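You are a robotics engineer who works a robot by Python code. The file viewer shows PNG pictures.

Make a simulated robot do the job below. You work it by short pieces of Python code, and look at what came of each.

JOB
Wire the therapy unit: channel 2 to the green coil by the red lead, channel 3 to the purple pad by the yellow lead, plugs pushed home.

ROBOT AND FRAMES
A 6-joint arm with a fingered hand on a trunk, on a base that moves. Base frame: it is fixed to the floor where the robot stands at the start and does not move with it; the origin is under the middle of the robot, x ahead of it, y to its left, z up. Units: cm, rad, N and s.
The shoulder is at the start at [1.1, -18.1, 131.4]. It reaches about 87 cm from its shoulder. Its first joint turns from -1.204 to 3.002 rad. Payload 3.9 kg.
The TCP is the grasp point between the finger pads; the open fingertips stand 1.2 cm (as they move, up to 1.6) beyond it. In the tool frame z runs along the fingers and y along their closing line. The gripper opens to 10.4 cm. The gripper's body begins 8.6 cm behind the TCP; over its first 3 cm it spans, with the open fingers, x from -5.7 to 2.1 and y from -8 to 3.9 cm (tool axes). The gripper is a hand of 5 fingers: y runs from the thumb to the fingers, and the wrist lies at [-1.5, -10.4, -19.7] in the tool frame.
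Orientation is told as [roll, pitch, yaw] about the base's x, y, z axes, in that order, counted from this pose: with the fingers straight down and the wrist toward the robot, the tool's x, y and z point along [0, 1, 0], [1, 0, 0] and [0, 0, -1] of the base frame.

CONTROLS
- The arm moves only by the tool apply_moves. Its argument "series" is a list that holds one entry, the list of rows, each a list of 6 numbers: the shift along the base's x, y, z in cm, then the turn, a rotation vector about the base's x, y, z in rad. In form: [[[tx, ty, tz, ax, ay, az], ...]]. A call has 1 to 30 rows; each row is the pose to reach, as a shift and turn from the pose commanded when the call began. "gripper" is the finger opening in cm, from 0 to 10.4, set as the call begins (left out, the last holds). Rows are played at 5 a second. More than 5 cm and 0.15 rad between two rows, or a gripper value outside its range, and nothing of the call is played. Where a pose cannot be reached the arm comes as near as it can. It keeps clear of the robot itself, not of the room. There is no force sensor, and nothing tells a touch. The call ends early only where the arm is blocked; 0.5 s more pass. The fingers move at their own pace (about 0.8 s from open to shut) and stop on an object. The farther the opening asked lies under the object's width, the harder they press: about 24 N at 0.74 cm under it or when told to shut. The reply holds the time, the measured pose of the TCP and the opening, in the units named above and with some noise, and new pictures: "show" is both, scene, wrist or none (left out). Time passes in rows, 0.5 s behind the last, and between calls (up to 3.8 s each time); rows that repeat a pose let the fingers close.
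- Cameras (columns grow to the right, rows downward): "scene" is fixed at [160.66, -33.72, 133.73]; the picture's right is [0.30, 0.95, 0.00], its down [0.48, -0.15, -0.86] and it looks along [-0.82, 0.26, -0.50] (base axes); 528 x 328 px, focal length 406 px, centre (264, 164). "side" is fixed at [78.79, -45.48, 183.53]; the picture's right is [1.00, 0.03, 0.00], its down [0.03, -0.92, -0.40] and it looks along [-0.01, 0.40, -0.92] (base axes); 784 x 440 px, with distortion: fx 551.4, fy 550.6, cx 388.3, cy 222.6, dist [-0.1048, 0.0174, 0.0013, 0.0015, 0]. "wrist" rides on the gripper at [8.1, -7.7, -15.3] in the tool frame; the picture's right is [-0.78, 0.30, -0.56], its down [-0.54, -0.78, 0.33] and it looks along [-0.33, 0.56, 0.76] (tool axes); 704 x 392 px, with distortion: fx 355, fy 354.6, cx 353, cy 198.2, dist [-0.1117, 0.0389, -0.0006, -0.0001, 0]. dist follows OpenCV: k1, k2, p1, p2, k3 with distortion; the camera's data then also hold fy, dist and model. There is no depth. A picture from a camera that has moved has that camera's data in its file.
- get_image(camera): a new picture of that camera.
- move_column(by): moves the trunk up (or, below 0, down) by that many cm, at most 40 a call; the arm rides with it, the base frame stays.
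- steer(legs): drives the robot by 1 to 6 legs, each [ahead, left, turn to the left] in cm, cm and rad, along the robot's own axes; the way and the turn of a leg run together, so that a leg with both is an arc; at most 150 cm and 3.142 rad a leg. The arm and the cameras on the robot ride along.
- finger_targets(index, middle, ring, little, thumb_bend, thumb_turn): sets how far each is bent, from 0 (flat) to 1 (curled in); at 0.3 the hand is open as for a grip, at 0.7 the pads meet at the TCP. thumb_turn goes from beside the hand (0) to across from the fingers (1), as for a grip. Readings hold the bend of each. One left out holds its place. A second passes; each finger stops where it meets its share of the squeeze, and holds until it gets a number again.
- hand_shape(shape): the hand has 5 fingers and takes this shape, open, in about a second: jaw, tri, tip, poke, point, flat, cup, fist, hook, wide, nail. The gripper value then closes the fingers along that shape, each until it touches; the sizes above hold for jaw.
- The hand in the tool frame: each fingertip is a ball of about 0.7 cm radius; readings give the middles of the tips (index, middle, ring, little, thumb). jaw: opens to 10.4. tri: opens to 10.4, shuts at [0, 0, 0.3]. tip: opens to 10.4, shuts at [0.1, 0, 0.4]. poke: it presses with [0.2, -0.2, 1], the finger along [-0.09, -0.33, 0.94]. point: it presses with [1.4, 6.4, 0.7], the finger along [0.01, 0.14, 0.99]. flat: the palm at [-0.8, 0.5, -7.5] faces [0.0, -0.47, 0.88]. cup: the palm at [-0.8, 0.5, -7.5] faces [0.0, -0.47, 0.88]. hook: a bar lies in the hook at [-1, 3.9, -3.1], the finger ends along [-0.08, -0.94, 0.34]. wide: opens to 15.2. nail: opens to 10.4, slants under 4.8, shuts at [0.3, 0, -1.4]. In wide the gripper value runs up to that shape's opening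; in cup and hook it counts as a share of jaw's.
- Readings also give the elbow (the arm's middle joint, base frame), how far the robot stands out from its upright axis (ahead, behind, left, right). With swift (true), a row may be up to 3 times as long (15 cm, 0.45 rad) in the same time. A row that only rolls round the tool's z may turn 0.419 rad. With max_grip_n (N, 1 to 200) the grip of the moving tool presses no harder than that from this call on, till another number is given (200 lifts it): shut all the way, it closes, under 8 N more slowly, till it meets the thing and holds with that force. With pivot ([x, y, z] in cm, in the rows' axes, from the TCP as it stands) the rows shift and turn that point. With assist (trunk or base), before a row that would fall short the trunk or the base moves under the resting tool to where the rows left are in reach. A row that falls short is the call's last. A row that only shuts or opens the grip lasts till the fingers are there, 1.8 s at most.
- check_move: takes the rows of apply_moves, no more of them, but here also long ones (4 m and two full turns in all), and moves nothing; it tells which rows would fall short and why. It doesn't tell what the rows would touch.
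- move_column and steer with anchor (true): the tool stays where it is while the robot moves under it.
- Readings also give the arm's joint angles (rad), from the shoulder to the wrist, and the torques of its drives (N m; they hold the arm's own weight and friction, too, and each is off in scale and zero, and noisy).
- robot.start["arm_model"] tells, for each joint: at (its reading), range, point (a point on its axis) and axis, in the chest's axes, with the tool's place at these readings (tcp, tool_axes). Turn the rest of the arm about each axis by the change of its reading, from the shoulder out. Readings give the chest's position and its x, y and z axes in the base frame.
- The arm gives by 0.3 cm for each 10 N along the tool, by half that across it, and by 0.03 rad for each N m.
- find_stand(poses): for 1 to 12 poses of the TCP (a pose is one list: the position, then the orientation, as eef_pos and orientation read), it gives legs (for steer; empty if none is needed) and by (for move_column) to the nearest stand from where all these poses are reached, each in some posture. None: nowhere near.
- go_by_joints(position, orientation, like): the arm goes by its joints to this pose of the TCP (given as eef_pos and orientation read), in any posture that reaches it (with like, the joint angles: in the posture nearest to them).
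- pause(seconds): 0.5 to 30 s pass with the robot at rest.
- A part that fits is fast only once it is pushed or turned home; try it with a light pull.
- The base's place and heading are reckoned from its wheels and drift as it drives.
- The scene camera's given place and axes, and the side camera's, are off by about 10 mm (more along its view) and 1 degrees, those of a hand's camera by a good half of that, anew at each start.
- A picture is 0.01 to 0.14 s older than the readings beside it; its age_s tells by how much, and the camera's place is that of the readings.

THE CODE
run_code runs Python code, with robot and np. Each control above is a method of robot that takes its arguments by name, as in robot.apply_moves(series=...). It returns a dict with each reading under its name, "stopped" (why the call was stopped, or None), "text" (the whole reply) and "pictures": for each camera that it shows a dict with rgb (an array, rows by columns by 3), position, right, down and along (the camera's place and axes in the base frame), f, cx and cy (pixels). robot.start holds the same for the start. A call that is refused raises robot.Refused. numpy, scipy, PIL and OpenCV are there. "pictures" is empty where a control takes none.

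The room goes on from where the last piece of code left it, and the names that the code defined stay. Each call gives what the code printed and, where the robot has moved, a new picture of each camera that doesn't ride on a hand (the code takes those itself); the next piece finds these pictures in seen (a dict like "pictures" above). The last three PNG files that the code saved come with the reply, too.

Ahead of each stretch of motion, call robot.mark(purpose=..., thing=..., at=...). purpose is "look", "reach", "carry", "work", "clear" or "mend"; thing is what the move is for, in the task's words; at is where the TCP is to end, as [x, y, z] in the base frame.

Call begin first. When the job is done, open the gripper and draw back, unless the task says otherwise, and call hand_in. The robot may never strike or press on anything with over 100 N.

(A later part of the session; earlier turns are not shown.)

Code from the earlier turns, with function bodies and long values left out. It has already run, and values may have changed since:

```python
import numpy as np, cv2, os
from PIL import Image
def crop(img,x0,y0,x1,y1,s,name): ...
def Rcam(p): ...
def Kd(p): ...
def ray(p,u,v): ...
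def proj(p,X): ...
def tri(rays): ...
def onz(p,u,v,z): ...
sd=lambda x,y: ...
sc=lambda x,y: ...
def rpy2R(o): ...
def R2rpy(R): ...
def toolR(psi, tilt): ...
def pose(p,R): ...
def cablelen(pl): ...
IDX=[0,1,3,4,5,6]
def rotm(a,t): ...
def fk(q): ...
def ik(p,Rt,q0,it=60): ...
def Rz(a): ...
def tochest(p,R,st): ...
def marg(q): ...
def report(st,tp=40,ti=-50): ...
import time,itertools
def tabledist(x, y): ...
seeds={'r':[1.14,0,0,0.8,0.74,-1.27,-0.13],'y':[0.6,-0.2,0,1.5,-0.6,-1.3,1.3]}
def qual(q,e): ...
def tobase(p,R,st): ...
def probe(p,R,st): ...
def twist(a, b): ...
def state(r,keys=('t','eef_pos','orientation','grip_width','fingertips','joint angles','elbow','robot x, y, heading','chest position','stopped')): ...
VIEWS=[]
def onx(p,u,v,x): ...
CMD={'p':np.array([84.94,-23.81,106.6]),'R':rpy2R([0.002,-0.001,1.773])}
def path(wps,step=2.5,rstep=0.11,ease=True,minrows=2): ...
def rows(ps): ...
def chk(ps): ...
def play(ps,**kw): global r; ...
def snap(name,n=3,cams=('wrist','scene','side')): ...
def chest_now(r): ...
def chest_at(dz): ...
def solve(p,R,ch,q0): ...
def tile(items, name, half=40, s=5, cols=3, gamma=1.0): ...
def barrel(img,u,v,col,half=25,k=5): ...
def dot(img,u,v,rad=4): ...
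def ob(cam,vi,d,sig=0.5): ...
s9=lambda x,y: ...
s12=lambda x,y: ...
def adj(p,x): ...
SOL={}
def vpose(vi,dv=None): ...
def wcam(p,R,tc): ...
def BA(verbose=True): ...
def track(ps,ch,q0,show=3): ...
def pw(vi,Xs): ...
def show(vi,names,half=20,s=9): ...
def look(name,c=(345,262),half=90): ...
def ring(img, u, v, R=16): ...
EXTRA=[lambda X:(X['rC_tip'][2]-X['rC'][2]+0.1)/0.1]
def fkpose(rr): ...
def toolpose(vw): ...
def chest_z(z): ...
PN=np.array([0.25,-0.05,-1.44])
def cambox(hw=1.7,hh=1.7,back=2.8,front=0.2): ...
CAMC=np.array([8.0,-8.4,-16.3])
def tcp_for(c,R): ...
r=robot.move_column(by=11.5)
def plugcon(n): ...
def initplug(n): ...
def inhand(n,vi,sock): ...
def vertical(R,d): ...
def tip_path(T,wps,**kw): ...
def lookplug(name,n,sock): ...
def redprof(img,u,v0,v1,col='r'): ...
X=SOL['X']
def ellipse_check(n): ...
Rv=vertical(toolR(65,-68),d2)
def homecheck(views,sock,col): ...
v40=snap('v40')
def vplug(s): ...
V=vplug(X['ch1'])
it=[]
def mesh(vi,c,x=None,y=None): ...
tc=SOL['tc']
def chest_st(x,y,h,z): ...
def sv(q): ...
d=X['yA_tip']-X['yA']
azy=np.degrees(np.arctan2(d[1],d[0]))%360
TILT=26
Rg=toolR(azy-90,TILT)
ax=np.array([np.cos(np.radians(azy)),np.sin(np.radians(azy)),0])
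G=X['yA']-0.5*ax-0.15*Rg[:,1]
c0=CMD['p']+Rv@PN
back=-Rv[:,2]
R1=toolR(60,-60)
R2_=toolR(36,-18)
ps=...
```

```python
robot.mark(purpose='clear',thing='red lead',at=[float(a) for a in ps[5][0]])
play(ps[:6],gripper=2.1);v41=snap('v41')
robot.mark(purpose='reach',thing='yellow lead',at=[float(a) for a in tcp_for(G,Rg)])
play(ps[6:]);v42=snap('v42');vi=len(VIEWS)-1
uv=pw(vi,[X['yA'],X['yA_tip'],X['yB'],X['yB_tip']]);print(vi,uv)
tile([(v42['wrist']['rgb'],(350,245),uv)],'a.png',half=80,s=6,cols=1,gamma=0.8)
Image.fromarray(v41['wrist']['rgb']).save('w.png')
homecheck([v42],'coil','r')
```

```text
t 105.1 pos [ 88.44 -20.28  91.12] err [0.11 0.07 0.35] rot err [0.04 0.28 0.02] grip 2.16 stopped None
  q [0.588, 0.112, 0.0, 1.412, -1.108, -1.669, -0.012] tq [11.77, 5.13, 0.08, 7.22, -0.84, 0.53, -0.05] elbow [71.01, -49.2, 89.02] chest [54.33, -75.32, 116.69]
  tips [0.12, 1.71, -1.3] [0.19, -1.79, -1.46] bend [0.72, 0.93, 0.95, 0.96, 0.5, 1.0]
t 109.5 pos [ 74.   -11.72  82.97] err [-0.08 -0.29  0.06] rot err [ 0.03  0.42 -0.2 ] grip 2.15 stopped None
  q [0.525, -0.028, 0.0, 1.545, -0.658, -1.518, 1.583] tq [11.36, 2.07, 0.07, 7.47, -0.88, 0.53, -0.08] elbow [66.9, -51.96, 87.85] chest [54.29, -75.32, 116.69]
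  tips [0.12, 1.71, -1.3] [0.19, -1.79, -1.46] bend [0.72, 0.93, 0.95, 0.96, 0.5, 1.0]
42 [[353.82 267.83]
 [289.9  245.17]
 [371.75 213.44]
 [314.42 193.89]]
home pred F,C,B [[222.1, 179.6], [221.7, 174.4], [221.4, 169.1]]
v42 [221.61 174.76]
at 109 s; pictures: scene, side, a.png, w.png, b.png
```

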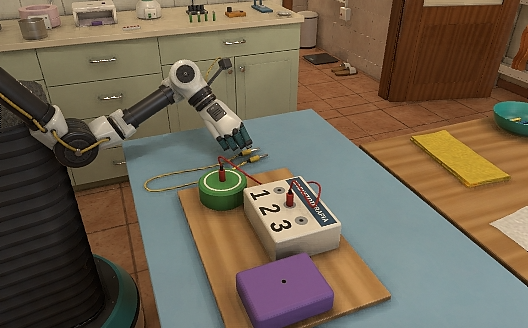

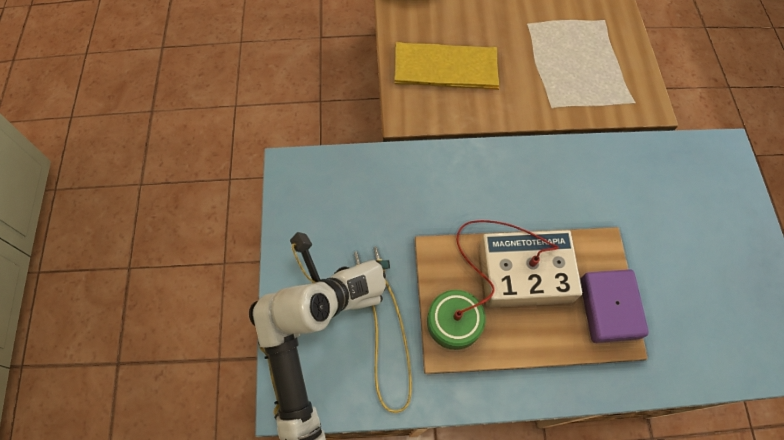

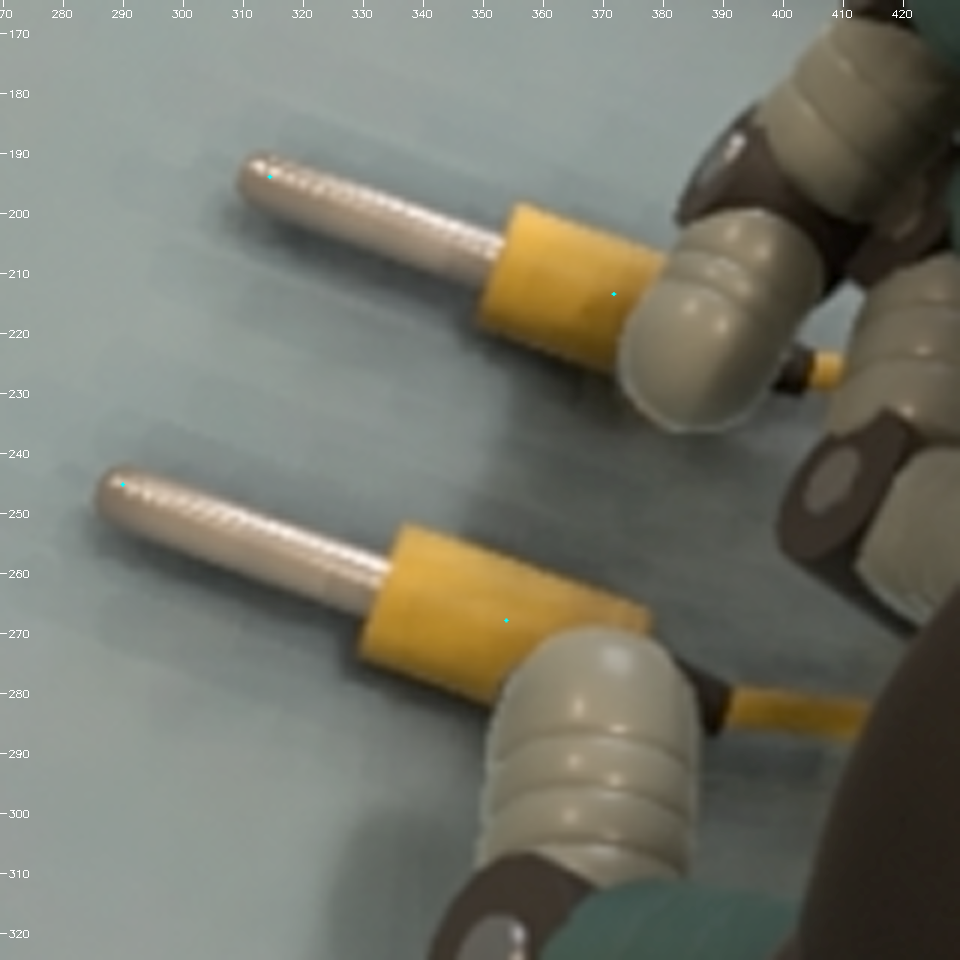

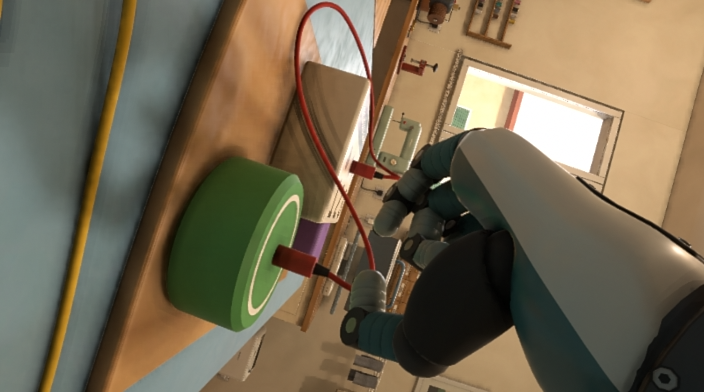

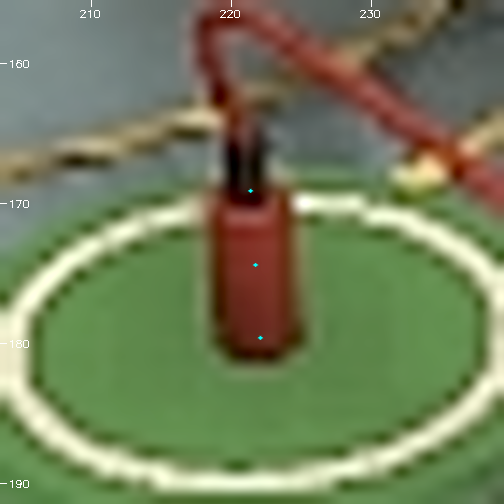

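```python
robot.mark(purpose='reach',thing='yellow lead',at=[float(a) for a in tcp_for(G,Rg)])
pg=tcp_for([G[0],G[1]+0.2,80.42],Rg)
play(path([(pg,Rg)],step=0.75));v43=snap('v43',cams=('wrist',))
p,R=vpose(len(VIEWS)-1);print(np.array(r['fingertips'])[[0,4]]@R.T+p)
tile([(v43['wrist']['rgb'],(355,235))],'a.png',half=80,s=6,cols=1,gamma=0.8)
```

```text
t 111.3 pos [ 74.05 -11.3   80.14] err [-0.03 -0.07  1.12] rot err [ 0.71 -0.72 -0.36] grip 2.08 stopped None
  q [0.497, -0.026, 0.0, 1.468, -0.682, -1.426, 1.649] tq [6.44, 1.3, 0.11, 1.48, 0.7, -0.59, -0.14] elbow [67.07, -52.78, 87.29] chest [54.26, -75.64, 116.66]
  tips [0.25, 1.44, -1.47] [0.19, -1.79, -1.46] bend [0.73, 0.93, 0.95, 0.96, 0.5, 1.0]
[[ 75.62 -11.43  81.52]
 [ 72.48 -12.2   81.43]]
at 111 s; pictures: scene, side, a.png
```

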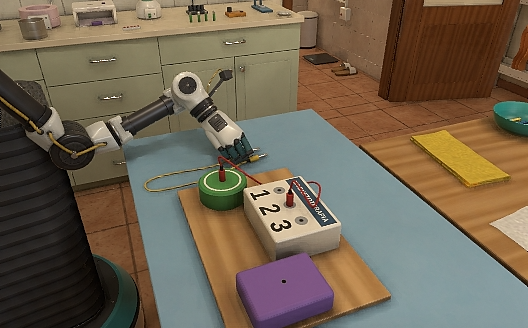

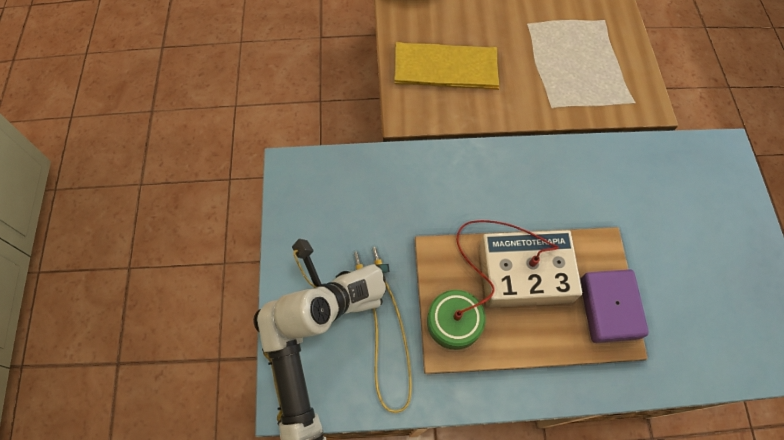

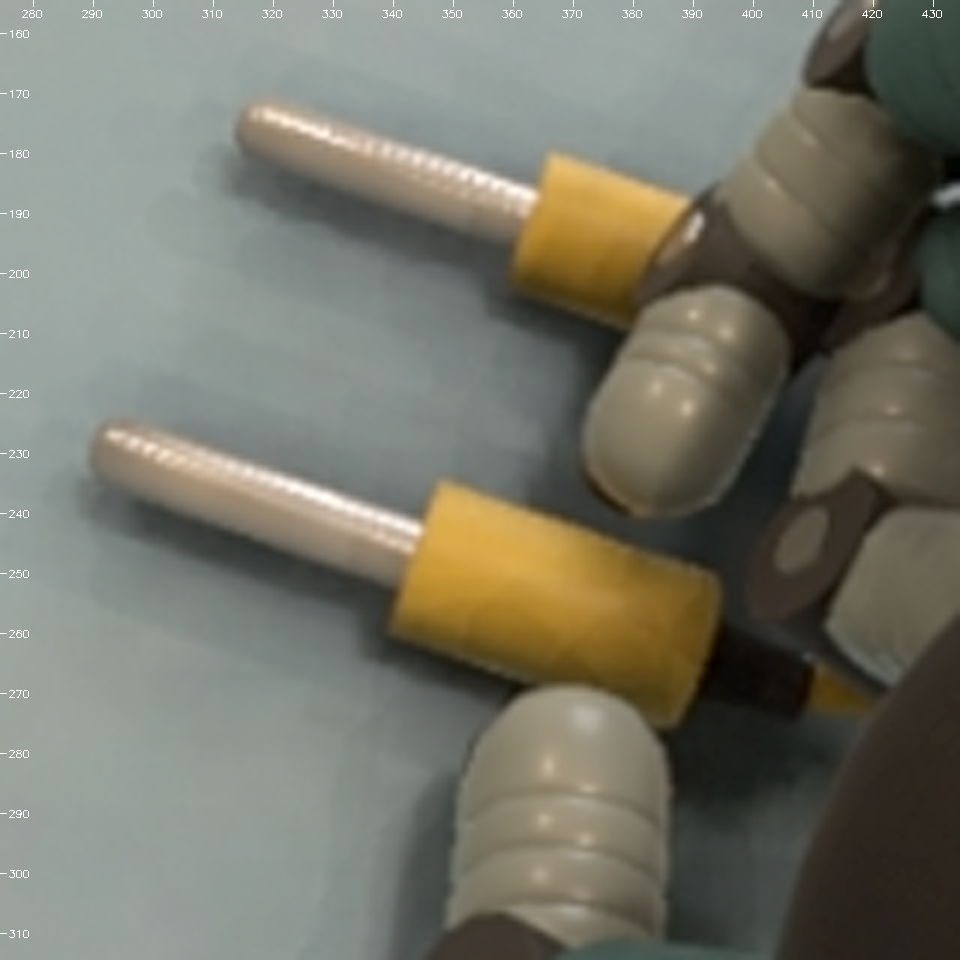

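```python
cam=wcam(*vpose(len(VIEWS)-1),SOL['tc']);yt=Rg[:,1]
for z in(82,82.5,83):print(z,(onz(cam,389,195,z)-X['yB'])@yt)
robot.mark(purpose='mend',thing='yellow lead',at=[float(a) for a in CMD['p']-1.5*yt])
p0=CMD['p'].copy()
play([(p0-a*yt+[0,0,z],Rg) for a,z in[(0.05,0.6),(0.3,0.8),(0.65,0.7),(1.0,0.5),(1.35,0.3),(1.6,0.1),(1.55,0)]])
v44=snap('v44',cams=('wrist',))
p,R=vpose(len(VIEWS)-1);print(np.array(r['fingertips'])[[0,4]]@R.T+p)
tile([(v44['wrist']['rgb'],(355,235))],'a.png',half=80,s=6,cols=1,gamma=0.8)
```

```text
82 -0.7780046640656828
82.5 -1.1510793012746694
83 -1.5241539384836562
t 112.9 pos [ 72.58 -11.85  79.45] err [ 0.01 -0.26  0.43] rot err [ 0.29  0.07 -0.2 ] grip 2.18 stopped None
  q [0.487, -0.063, 0.0, 1.471, -0.707, -1.428, 1.655] tq [10.18, -0.34, 0.11, 5.67, -0.35, 0.27, -0.17] elbow [65.98, -53.39, 87.24] chest [54.17, -75.33, 116.61]
  tips [0.17, 1.84, -1.42] [0.19, -1.79, -1.46] bend [0.72, 0.93, 0.95, 0.96, 0.5, 1.0]
[[ 74.49 -11.85  80.75]
 [ 70.96 -12.68  80.8 ]]
at 113 s; pictures: scene, side, a.png
```

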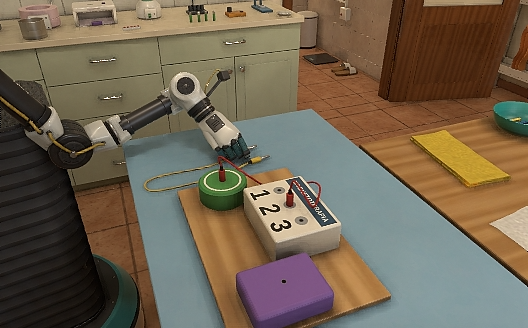

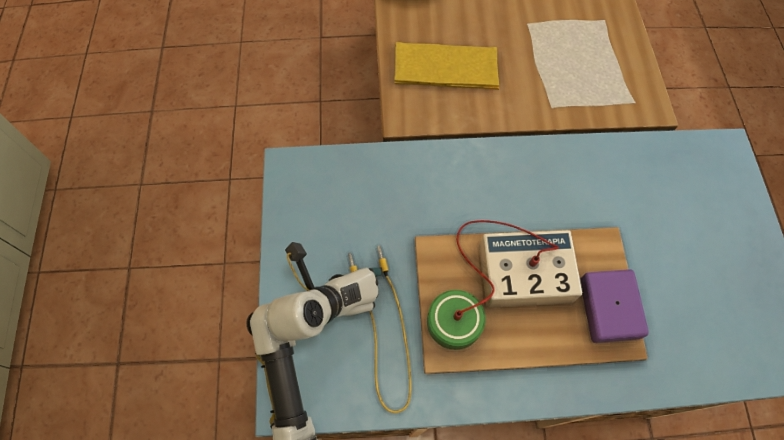

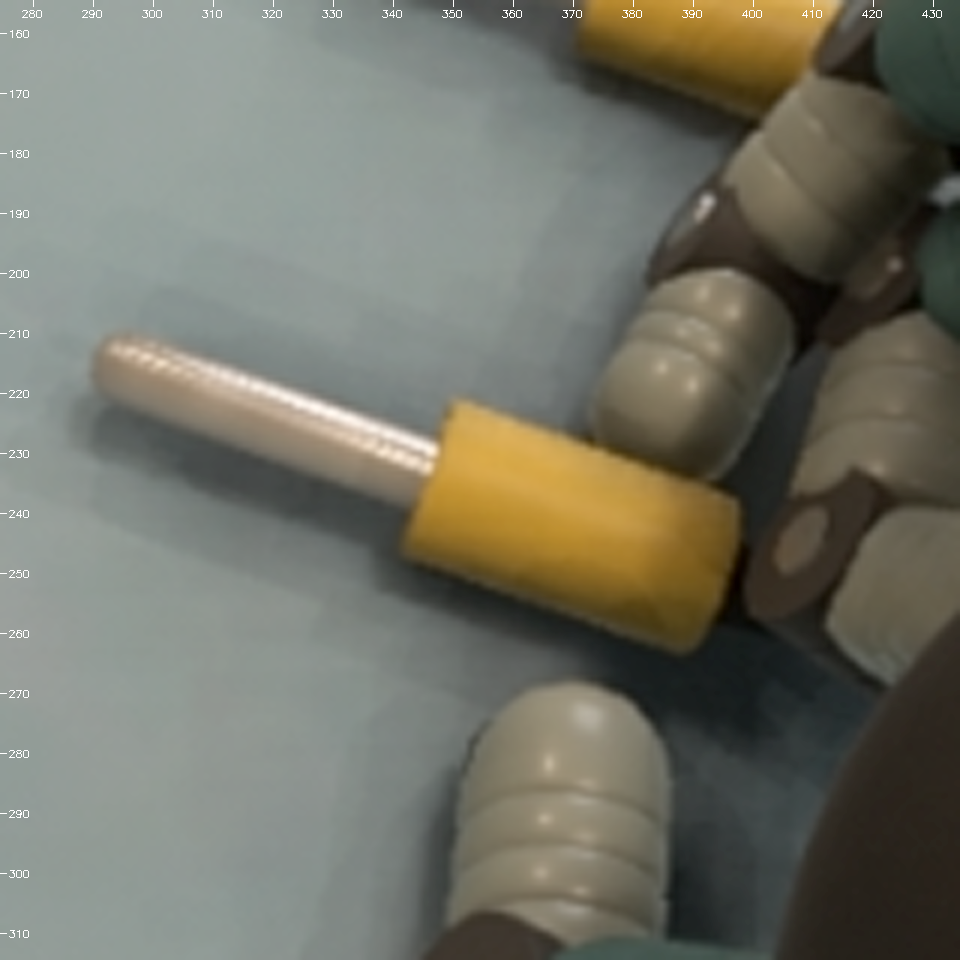

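```python
robot.mark(purpose='reach',thing='yellow lead',at=[float(a) for a in CMD['p']+0.3*yt])
p0=CMD['p']+0.3*yt
play([(p0,Rg)]*4,gripper=0,max_grip_n=5)
robot.mark(purpose='carry',thing='yellow lead',at=[112.6,-12.2,88.6])
play([(p0+[0,0,0.8],Rg),(p0+[0,0,1.6],Rg),(p0+[0.1,-0.1,2.4],Rg),(p0+[0.3,-0.3,3.4],Rg),(p0+[0.6,-0.6,4.6],Rg)])
v45=look('v45',c=(355,245),half=75)
Ri=toolR(102,-69);Ra=toolR(35,2);Rb_=toolR(72,-36)
ps=path([(tcp_for([80,-14,97],Ra),Ra),(tcp_for([95,-14,102],Rb_),Rb_),(tcp_for([108,-12.8,100],toolR(98,-64)),toolR(98,-64)),(tcp_for(X['ch3']+[0,0,8],Ri),Ri)],step=2.5,rstep=0.11);print(len(ps))
o=track(ps,chest_now(r),r['joint angles'],show=2);print([round(sv(a[0]),1) for a in o]);print(np.array([p+R@CAMC for p,R in ps[-14::2]]))
```

```text
t 114.2 pos [ 72.88 -11.67  79.33] err [ 0.02 -0.15  0.31] rot err [ 0.25  0.24 -0.2 ] grip 1.12 stopped None
  q [0.49, -0.054, 0.0, 1.464, -0.696, -1.426, 1.656] tq [9.88, 0.58, 0.05, 5.97, -0.31, 0.21, -0.24] elbow [65.85, -53.1, 87.22] chest [54.17, -75.34, 116.61]
  tips [0.31, 1.04, -1.41] [0.37, -1.43, -1.67] bend [0.74, 0.96, 0.97, 0.98, 0.5, 1.0]
t 115.7 pos [ 73.58 -12.16  83.94] err [ 0.12 -0.04  0.32] rot err [ 0.13  0.27 -0.2 ] grip 0.98 stopped None
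  q [0.524, -0.047, 0.0, 1.58, -0.681, -1.543, 1.562] tq [12.08, 2.02, 0.12, 6.89, -0.85, 0.66, -0.07] elbow [66.3, -52.07, 87.87] chest [54.18, -75.29, 116.61]
  tips [0.31, 1.04, -1.41] [0.37, -1.43, -1.67] bend [0.74, 0.98, 0.99, 1.0, 0.5, 1.0]
view 45 tips [[ 74.65 -12.29  85.35]
 [ 72.26 -12.91  85.61]]
27
   0 [ 73.97 -12.39  85.07] e0.0 [ 0.54 -0.02  1.6  -0.64 -1.59  1.48] dq0.08 elb [ 66.75 -51.2   87.9 ] w [ 66.26 -24.16 102.45]
   2 [ 75.29 -13.01  88.39] e0.0 [ 0.61  0.03  1.65 -0.58 -1.71  1.3 ] dq0.10 elb [ 67.9  -49.2   89.03] w [ 67.84 -23.88 106.47]
   4 [ 77.06 -13.64  91.87] e0.0 [ 0.69  0.09  1.68 -0.52 -1.83  1.1 ] dq0.10 elb [ 69.49 -46.79  90.72] w [ 69.79 -23.35 110.66]
   6 [ 79.28 -14.08  94.82] e0.0 [ 0.77  0.16  1.66 -0.45 -1.93  0.9 ] dq0.10 elb [ 71.41 -44.47  92.8 ] w [ 72.03 -22.39 114.28]
   8 [ 82.02 -14.17  96.77] e0.0 [ 0.82  0.22  1.62 -0.43 -1.95  0.69] dq0.11 elb [ 73.03 -43.13  94.31] w [ 73.87 -21.52 116.27]
  10 [ 85.39 -14.22  98.51] e0.0 [ 0.85  0.28  1.59 -0.43 -1.93  0.46] dq0.11 elb [ 74.85 -42.44  95.4 ] w [ 75.86 -21.05 117.57]
  12 [ 89.23 -14.25  99.93] e0.0 [ 0.86  0.35  1.57 -0.4  -1.89  0.24] dq0.11 elb [ 77.09 -42.27  96.19] w [ 78.29 -20.82 118.31]
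  14 [ 93.28 -14.27 100.8 ] e0.0 [ 0.85  0.43  1.56 -0.36 -1.82  0.04] dq0.10 elb [ 79.63 -42.73  96.59] w [ 81.   -20.84 118.31]
  16 [ 97.33 -14.24 100.97] e0.0 [ 0.79  0.52  1.57 -0.3  -1.72 -0.13] dq0.07 elb [ 82.57 -44.24  96.29] w [ 83.72 -21.5  117.17]
  18 [101.67 -13.79 100.75] e0.0 [ 0.67  0.63  1.6  -0.22 -1.56 -0.21] dq0.09 elb [ 86.46 -47.12  95.8 ] w [ 86.87 -22.8  114.91]
  20 [105.75 -13.14 100.31] e0.0 [ 0.55  0.76  1.6  -0.15 -1.36 -0.26] dq0.10 elb [ 90.34 -50.3   96.19] w [ 90.36 -23.93 112.45]
  22 [108.96 -12.62  99.71] e0.0 [ 0.42  0.87  1.58 -0.1  -1.16 -0.27] dq0.10 elb [ 93.55 -53.33  97.19] w [ 93.48 -25.08 109.98]
  24 [111.14 -12.31  97.88] e0.0 [ 0.33  0.92  1.52 -0.12 -1.01 -0.23] dq0.08 elb [ 94.91 -55.13  97.59] w [ 95.73 -25.64 107.11]
  26 [112.63 -12.09  95.02] e0.0 [ 0.27  0.91  1.44 -0.19 -0.86 -0.17] dq0.07 elb [ 95.02 -56.21  97.03] w [ 97.32 -26.03 103.49]
[np.float64(-10.7), np.float64(-10.7), np.float64(-10.6), np.float64(-10.5), np.float64(-10.2), np.float64(-10.0), np.float64(-9.8), np.float64(-9.8), np.float64(-9.8), np.float64(-9.8), np.float64(-9.7), np.float64(-9.6), np.float64(-9.5), np.float64(-9.3), np.float64(-9.1), np.float64(-8.8), np.float64(-8.5), np.float64(-8.2), np.float64(-7.8), np.float64(-7.4), np.float64(-7.1), np.float64(-6.7), np.float64(-6.4), np.float64(-6.2), np.float64(-6.3), np.float64(-6.5), np.float64(-6.7)]
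[[ 74.48 -15.39 111.3 ]
 [ 77.56 -16.99 109.8 ]
 [ 81.15 -19.09 107.12]
 [ 85.56 -20.87 104.18]
 [ 89.97 -22.42 101.32]
 [ 93.51 -23.54  98.75]
 [ 95.8  -23.91  95.13]]
at 116 s; pictures: scene, side, a.png, b.png
```

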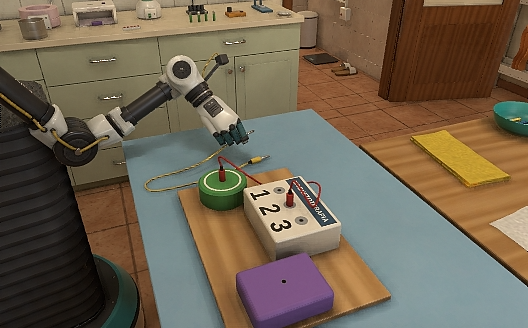

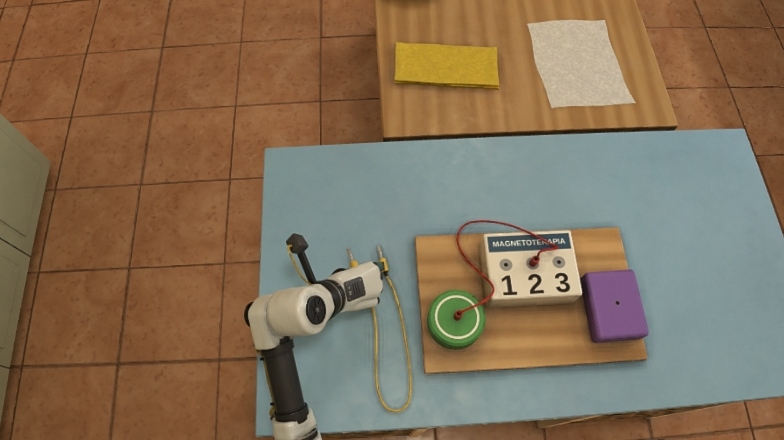

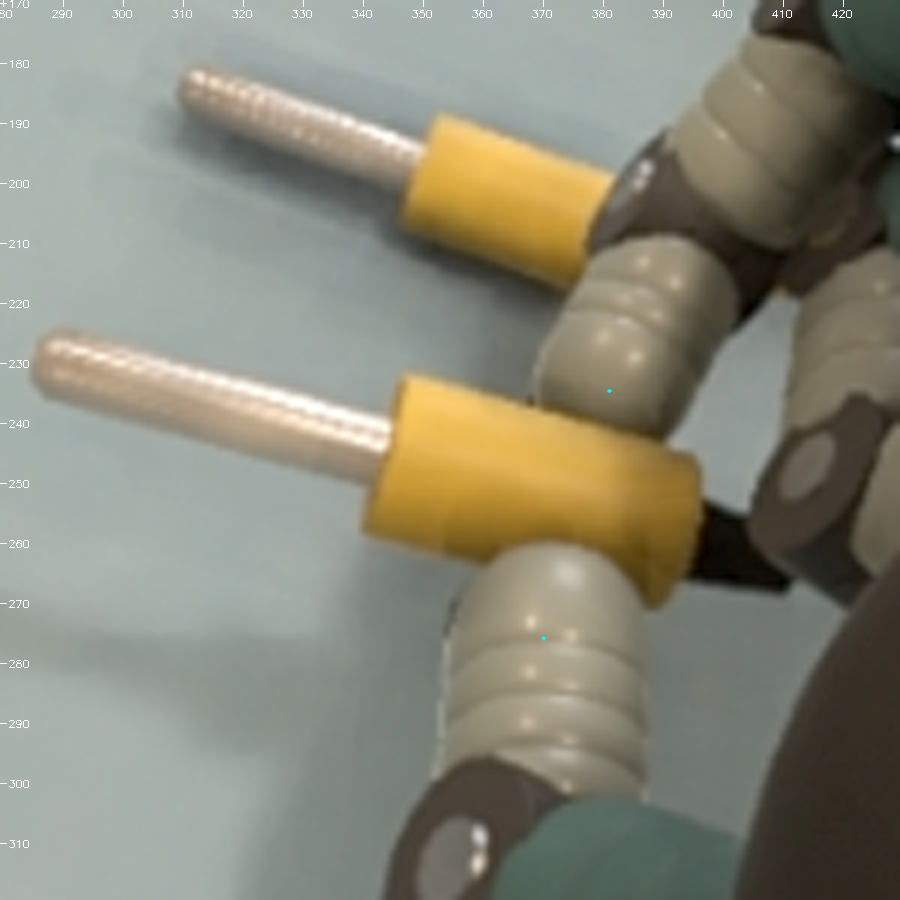

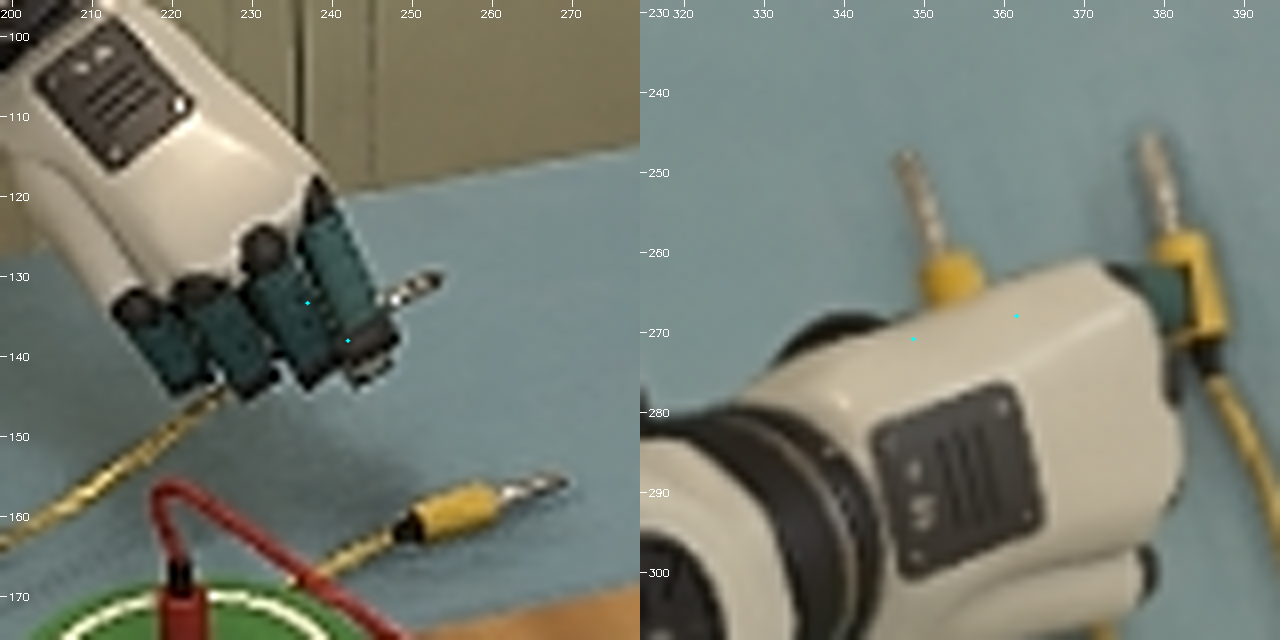

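```python
Ra=toolR(44,4);Rb_=toolR(76,-36)
ps=path([(tcp_for([80,-13,96],Ra),Ra),(tcp_for([95,-13,102],Rb_),Rb_),(tcp_for([108,-12.6,100.5],toolR(98,-62)),toolR(98,-62)),(tcp_for(X['ch3']+[0,0,9.5],Ri),Ri)],step=2.5,rstep=0.11)
o=track(ps,chest_now(r),r['joint angles'],show=0);print(min(marg(a[0]) for a in o));t=chk(ps)
if 'every row' in t:
    robot.mark(purpose='carry',thing='yellow lead',at=[112.6,-12.2,88.6])
    play(ps[:18]);v46=look('v46',c=(345,245),half=110)
    Image.fromarray(v46['wrist']['rgb']).save('w.png')
```

```text
0.11940778731321622
26 rows: every row is in reach
t 119.6 pos [ 99.76 -13.2  100.95] err [ 0.21 -0.1   0.03] rot err [ 0.08 -0.16 -0.11] grip 0.99 stopped None
  q [0.745, 0.569, 0.0, 1.59, -0.239, -1.623, -0.216] tq [12.26, 12.43, 0.11, 6.37, -0.69, 0.94, -0.08] elbow [84.44, -45.22, 96.01] chest [54.47, -75.35, 116.75]
  tips [0.31, 1.04, -1.41] [0.37, -1.43, -1.67] bend [0.74, 0.98, 0.99, 1.0, 0.5, 1.0]
view 46 tips [[ 98.72 -12.03 101.8 ]
 [ 98.15 -14.44 101.9 ]]
at 120 s; pictures: scene, side, a.png, b.png, w.png
```

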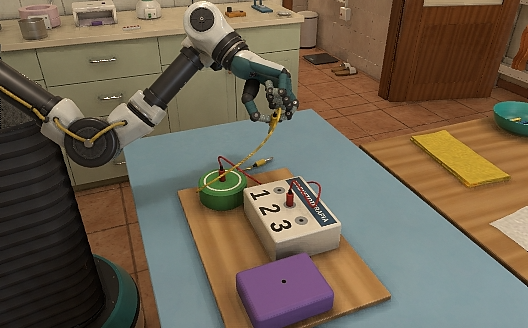

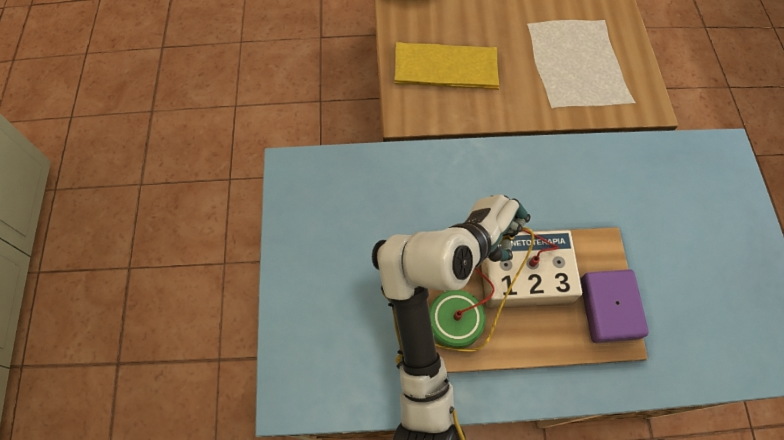

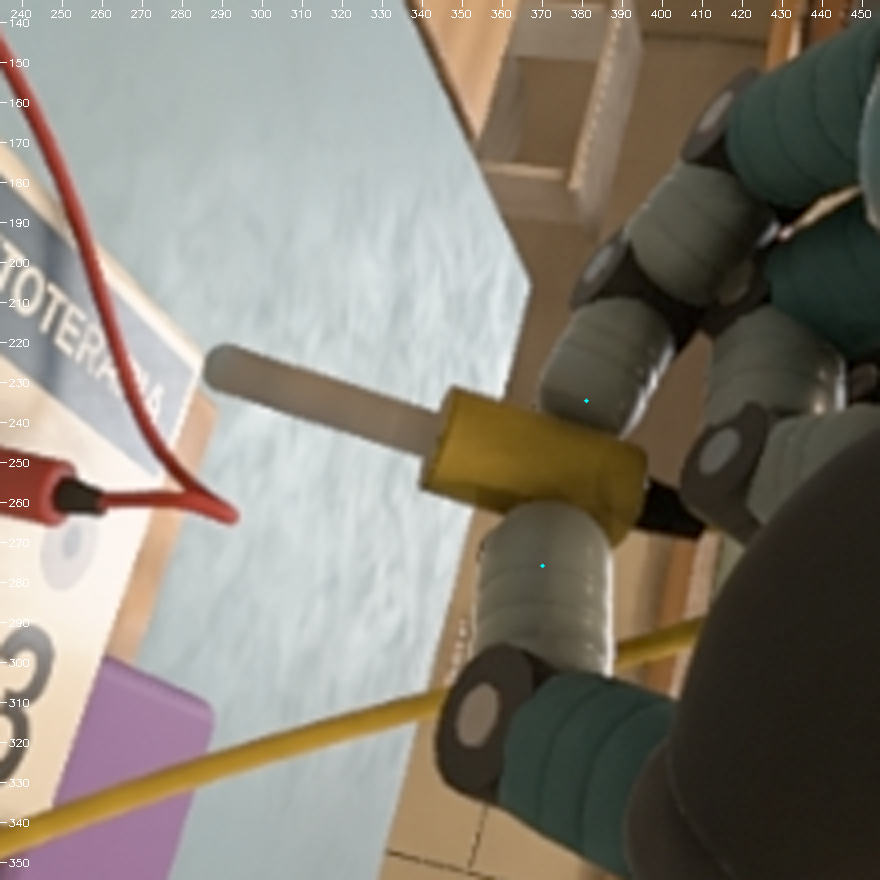

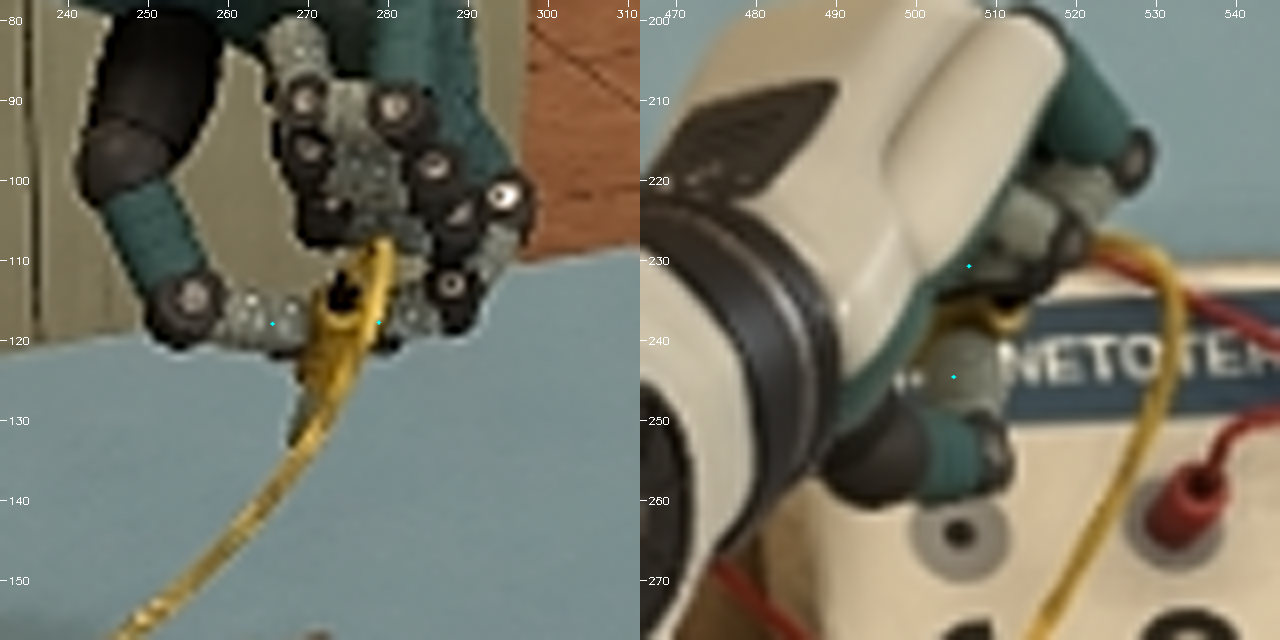

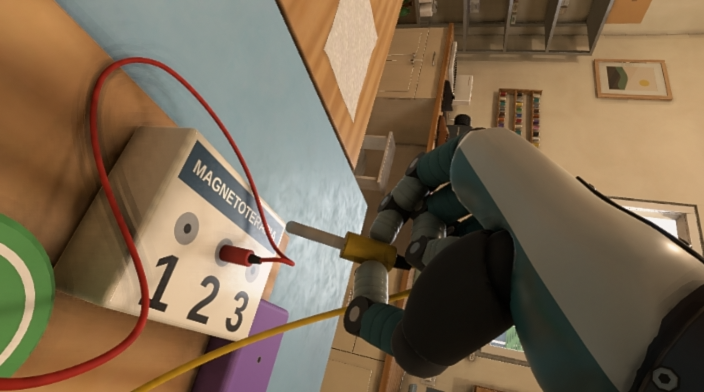

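```python
ps=path([(tcp_for([107.5,-12.6,99.3],toolR(96,-60)),toolR(96,-60)),(tcp_for(X['ch3']+[0,0,8.5],Ri),Ri)],step=2.2,rstep=0.1)
robot.mark(purpose='carry',thing='yellow lead',at=[112.6,-12.2,88.6])
play(ps);v47=snap('v47');vi=len(VIEWS)-1
def measure_tiles(v,sock):
    vi=len(VIEWS)-1;p,R=vpose(vi);c=p+R@PN-[0,0,2];X=SOL['X']
    a=proj(SOL['fx']['scene'],c)[0];b=proj(SOL['fx']['side'],c)[0];h=pw(vi,[X[sock]]);print(vi,a,b,h)
    w=v['wrist']['rgb']
    tile([(w,(300,226)),(w,(348,243)),(w,(396,262)),(w,h[0],h)],'a.png',half=24,s=10,cols=2,gamma=0.8)
    tile([(v['scene']['rgb'],a),(v['side']['rgb'],b)],'b.png',half=24,s=14,cols=2,gamma=0.8)
    Image.fromarray(w).save('w.png')
measure_tiles(v47,'ch3')
```

```text
t 121.7 pos [112.52 -12.21  95.56] err [-0.11 -0.12  0.04] rot err [0.12 0.28 0.1 ] grip 0.99 stopped None
  q [0.264, 0.923, 0.0, 1.487, -0.178, -0.902, -0.175] tq [9.09, 20.31, 0.13, 4.57, -0.95, 0.66, -0.06] elbow [95.58, -56.6, 97.46] chest [54.5, -75.4, 116.76]
  tips [0.31, 1.04, -1.41] [0.37, -1.43, -1.67] bend [0.74, 0.98, 0.99, 1.0, 0.5, 1.0]
47 [301.3  189.26] [568.38 249.77] [[217.29 187.4 ]]
at 122 s; pictures: scene, side, a.png, b.png, w.png
```

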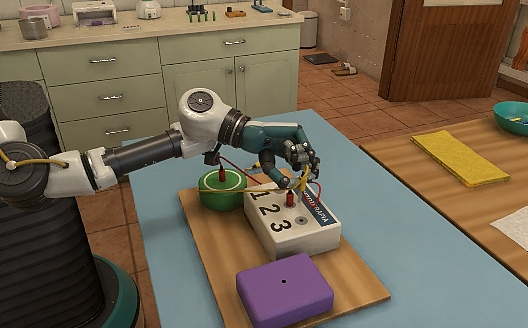

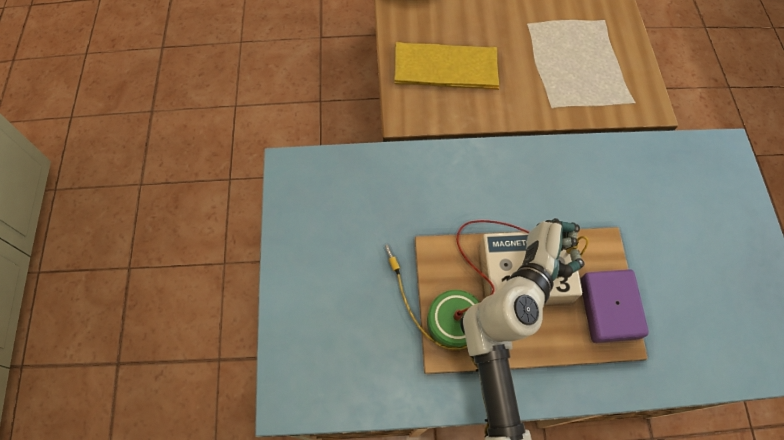

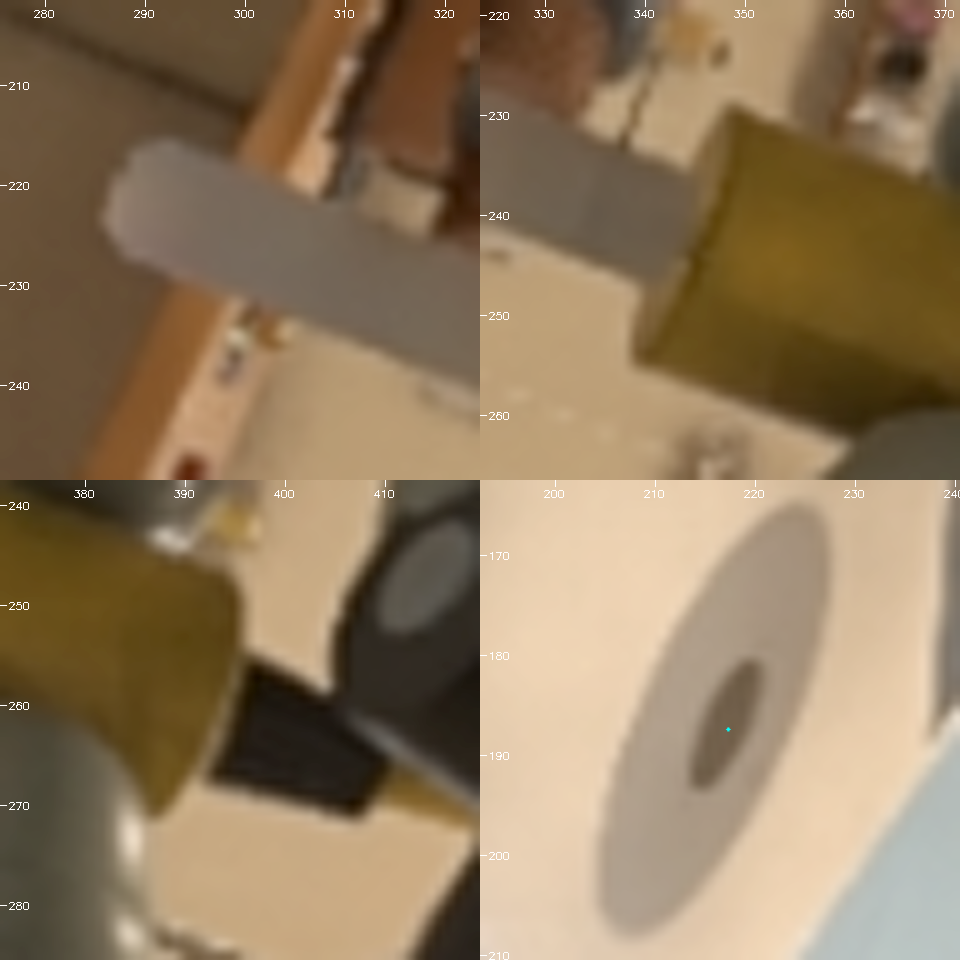

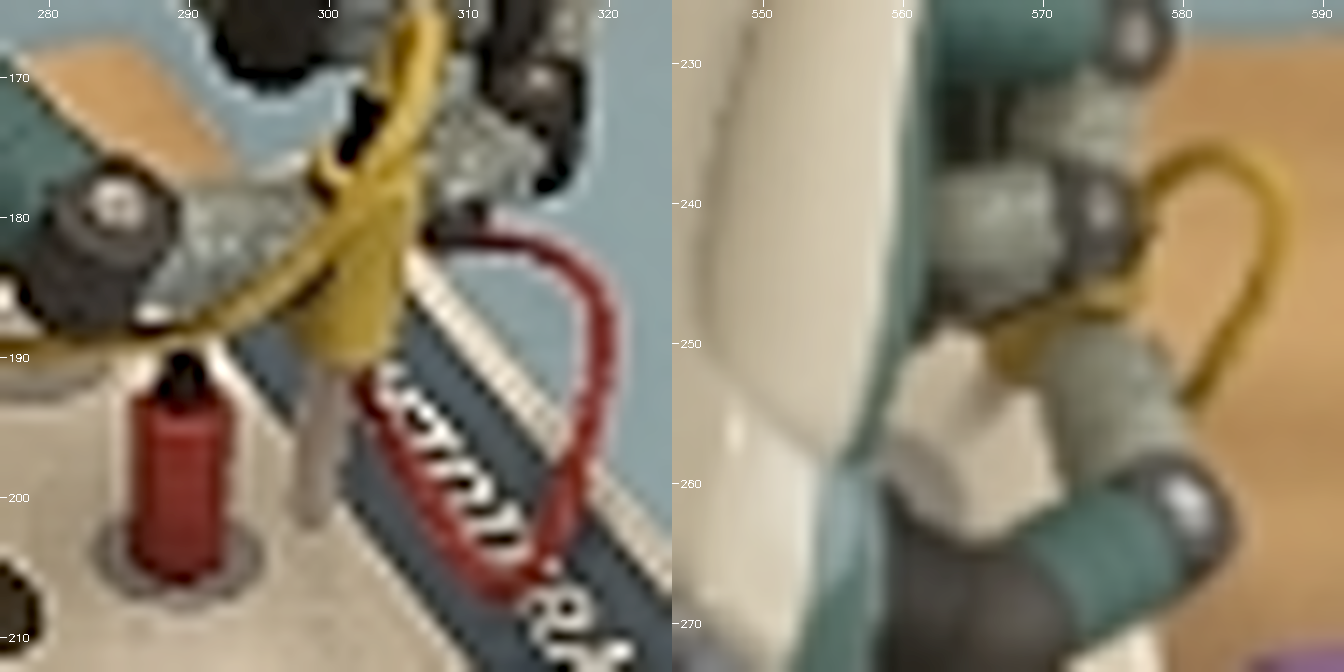

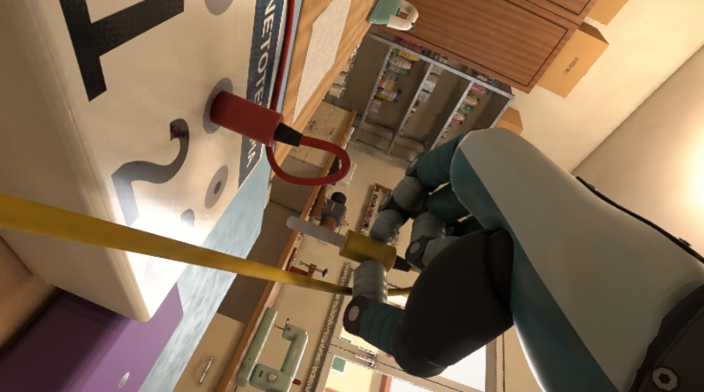

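```python
ob('wrist',47,{'@T3':(292.3,222.0),'@F3':(343.9,241.55),'@B3':(389.4,259.7),'ch3':(217.2,186.9)},0.5)
ob('scene',47,{'@T3':(298.9,200.6),'@F3':(301,188.6)},0.45);ob('scene',47,{'@B3':(302.4,176.6)},0.7);ob('side',47,{'@T3':(564.4,255.1)},1.0)
initplug('3');EXTRA.append(plugcon('3'));BA(False);X=SOL['X']
T3,d3=inhand('3',47,'ch3');ellipse_check('3')
for psi in(102,108,114):
    Rv=vertical(toolR(psi,-69),d3)
    for tz in(0.7,-1.0):
        p=X['ch3']+[0,0,tz]-Rv@T3;cm=p+Rv@CAMC
        print(psi,tz,'cam',cm,'to coil axis %.1f'%np.linalg.norm((cm-X['coil'])[:2]),'ch2 relief top in tool',Rv.T@(X['ch2']+[0,0,3.66]-p),'barrel top',Rv.T@(X['ch2']+[0,0,2.66]-p))
```

```text
Traceback (most recent call last):
  File "code72", line 4, in <module>
    initplug('3');EXTRA.append(plugcon('3'));BA(False);X=SOL['X']
                                             ~~^^^^^^^
  File "code16", line 89, in BA
    s=least_squares(f,x0,loss='soft_l1',f_scale=2,x_scale='jac',max_nfev=40)
  File "code16", line 87, in f
    for fn in EXTRA:out.append(np.atleast_1d(fn(X)))
                                             ~~^^^
  File "code46", line 7, in f
    T,F,B,C=[X['@'+k+n] for k in 'TFBC'];L=np.linalg.norm(T-B)
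             ~^^^^^^^^^
KeyError: '@C3'
at 122 s; pictures: none, as the robot has not moved
```

```python
ob('wrist',47,{'@C3':(367.1,250.8)},1.5)
BA(False);X=SOL['X']
T3,d3=inhand('3',47,'ch3');ellipse_check('3')
for psi in(102,108,114):
    Rv=vertical(toolR(psi,-69),d3)
    for tz in(0.7,-1.0):
        p=X['ch3']+[0,0,tz]-Rv@T3;cm=p+Rv@CAMC
        print(psi,tz,'cam',cm,'to coil axis %.1f'%np.linalg.norm((cm-X['coil'])[:2]),'ch2 relief top in tool',Rv.T@(X['ch2']+[0,0,3.66]-p),'barrel top',Rv.T@(X['ch2']+[0,0,2.66]-p))
```

```text
cost 40.85560628779756 n 221
wrist [ 0.51 -0.35  0.06] [0.43 0.08 0.21] +- [0.05 0.04 0.05] [0.1  0.11 0.09]
  res wrist 0 #4 [-0.67 -2.84]
  res wrist 2 #4 [0.88 1.7 ]
  res wrist 5 #0 [-0.96 -1.35]
  res scene 22 @T1 [ 0.22 -1.37]
tool: T [ 4.47 -0.29  0.03] [0.05 0.06 0.1 ] C [ 0.63 -0.05 -1.09] d [ 0.96 -0.06  0.28] alpha 73.7 L 5.30
world: tip-socket [-0.26 -0.44  4.25] dir [-0.07 -0.07 -0.99] socket [111.25 -12.43  87.29] [0.08 0.05 0.05] pose-cmd [-0.15 -0.18  0.19] [0.13 0.24 0.06]
front face minor axis px 4.347505548559171
102 0.7 cam [ 96.67 -23.92  88.69] to coil axis 5.3 ch2 relief top in tool [ 3.06  0.79 -5.51] barrel top [ 4.02  0.73 -5.23]
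102 -1.0 cam [ 96.67 -23.92  86.99] to coil axis 5.3 ch2 relief top in tool [ 1.43  0.89 -5.98] barrel top [ 2.39  0.83 -5.7 ]
108 0.7 cam [ 97.95 -25.38  88.69] to coil axis 7.0 ch2 relief top in tool [ 3.06  1.3  -5.38] barrel top [ 4.01  1.24 -5.1 ]
108 -1.0 cam [ 97.95 -25.38  86.99] to coil axis 7.0 ch2 relief top in tool [ 1.43  1.4  -5.86] barrel top [ 2.38  1.34 -5.58]
114 0.7 cam [ 99.38 -26.7   88.69] to coil axis 8.9 ch2 relief top in tool [ 3.03  1.79 -5.21] barrel top [ 3.99  1.73 -4.93]
114 -1.0 cam [ 99.38 -26.7   86.99] to coil axis 8.9 ch2 relief top in tool [ 1.41  1.89 -5.68] barrel top [ 2.36  1.83 -5.4 ]
at 122 s; pictures: none, as the robot has not moved
```

```python
Rv=vertical(toolR(112,-69),d3)
ps=tip_path(T3,[(X['ch3']+[0.05,0.1,2.4],Rv),(X['ch3']+[0.05,0.1,0.65],Rv)],step=0.9,rstep=0.06)
o=track(ps,chest_now(r),r['joint angles'],show=2);print([round(sv(a[0]),1) for a in o]);t=chk(ps)
if 'every row' in t and min(abs(sv(a[0])) for a in o)>2.5:
    robot.mark(purpose='carry',thing='yellow lead',at=[float(a) for a in X['ch3']+[0,0,-2.65]-Rv@T3])
    play(ps);v48=lookplug('v48','3','ch3')
    vi=len(VIEWS)-1;p,R=vpose(vi);a=pw(vi,[p+R@T3,X['ch3']])
    tile([(v48['wrist']['rgb'],(320,200),a)],'a.png',half=120,s=4,cols=1)
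```

```text
0 [112.58 -12.02  95.38] e0.0 [ 0.24  0.93  1.45 -0.2  -0.83 -0.15] dq0.07 elb [ 95.73 -56.81  97.36] w [ 97.6  -26.53 103.5 ]
   2 [112.45 -11.88  94.68] e0.0 [ 0.15  0.98  1.44 -0.26 -0.69 -0.02] dq0.08 elb [ 97.02 -58.56  98.15] w [ 98.53 -27.9  101.77]
   4 [112.42 -11.84  93.54] e0.0 [ 0.08  1.    1.41 -0.37 -0.57  0.11] dq0.04 elb [ 97.59 -59.63  98.45] w [ 99.35 -28.86  99.89]
   6 [112.42 -11.84  92.24] e0.0 [ 0.09  0.96  1.37 -0.42 -0.55  0.13] dq0.02 elb [ 96.99 -59.58  97.62] w [ 99.35 -28.86  98.59]
[np.float64(-6.4), np.float64(-5.9), np.float64(-5.3), np.float64(-4.6), np.float64(-4.4), np.float64(-4.4), np.float64(-4.3)]
7 rows: every row is in reach
t 123.6 pos [112.48 -12.02  92.18] err [ 0.06 -0.18 -0.06] rot err [ 0.07 -0.05 -0.07] grip 0.99 stopped None
  q [0.073, 0.976, 0.0, 1.401, -0.421, -0.569, 0.141] tq [6.98, 21.52, 0.16, 4.35, -0.4, 0.3, 0.01] elbow [97.39, -59.88, 97.96] chest [54.63, -75.39, 116.71]
  tips [0.31, 1.04, -1.41] [0.37, -1.43, -1.67] bend [0.74, 0.98, 0.99, 1.0, 0.5, 1.0]
view 48 pred wrist [[292.4, 221.9], [343.2, 241.5], [389.9, 259.9], [281.0, 214.5]] scene [[300.8, 217.6], [301.4, 205.6], [302.1, 193.6], [300.6, 219.9]] side [[560.1, 260.8], [564.3, 255.8], [568.6, 250.7], [558.5, 261.6]]
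tip-socket [ 0.12 -0.06  0.65] dir [-0.  0. -1.]
at 124 s; pictures: scene, side, b.png, a.png
```

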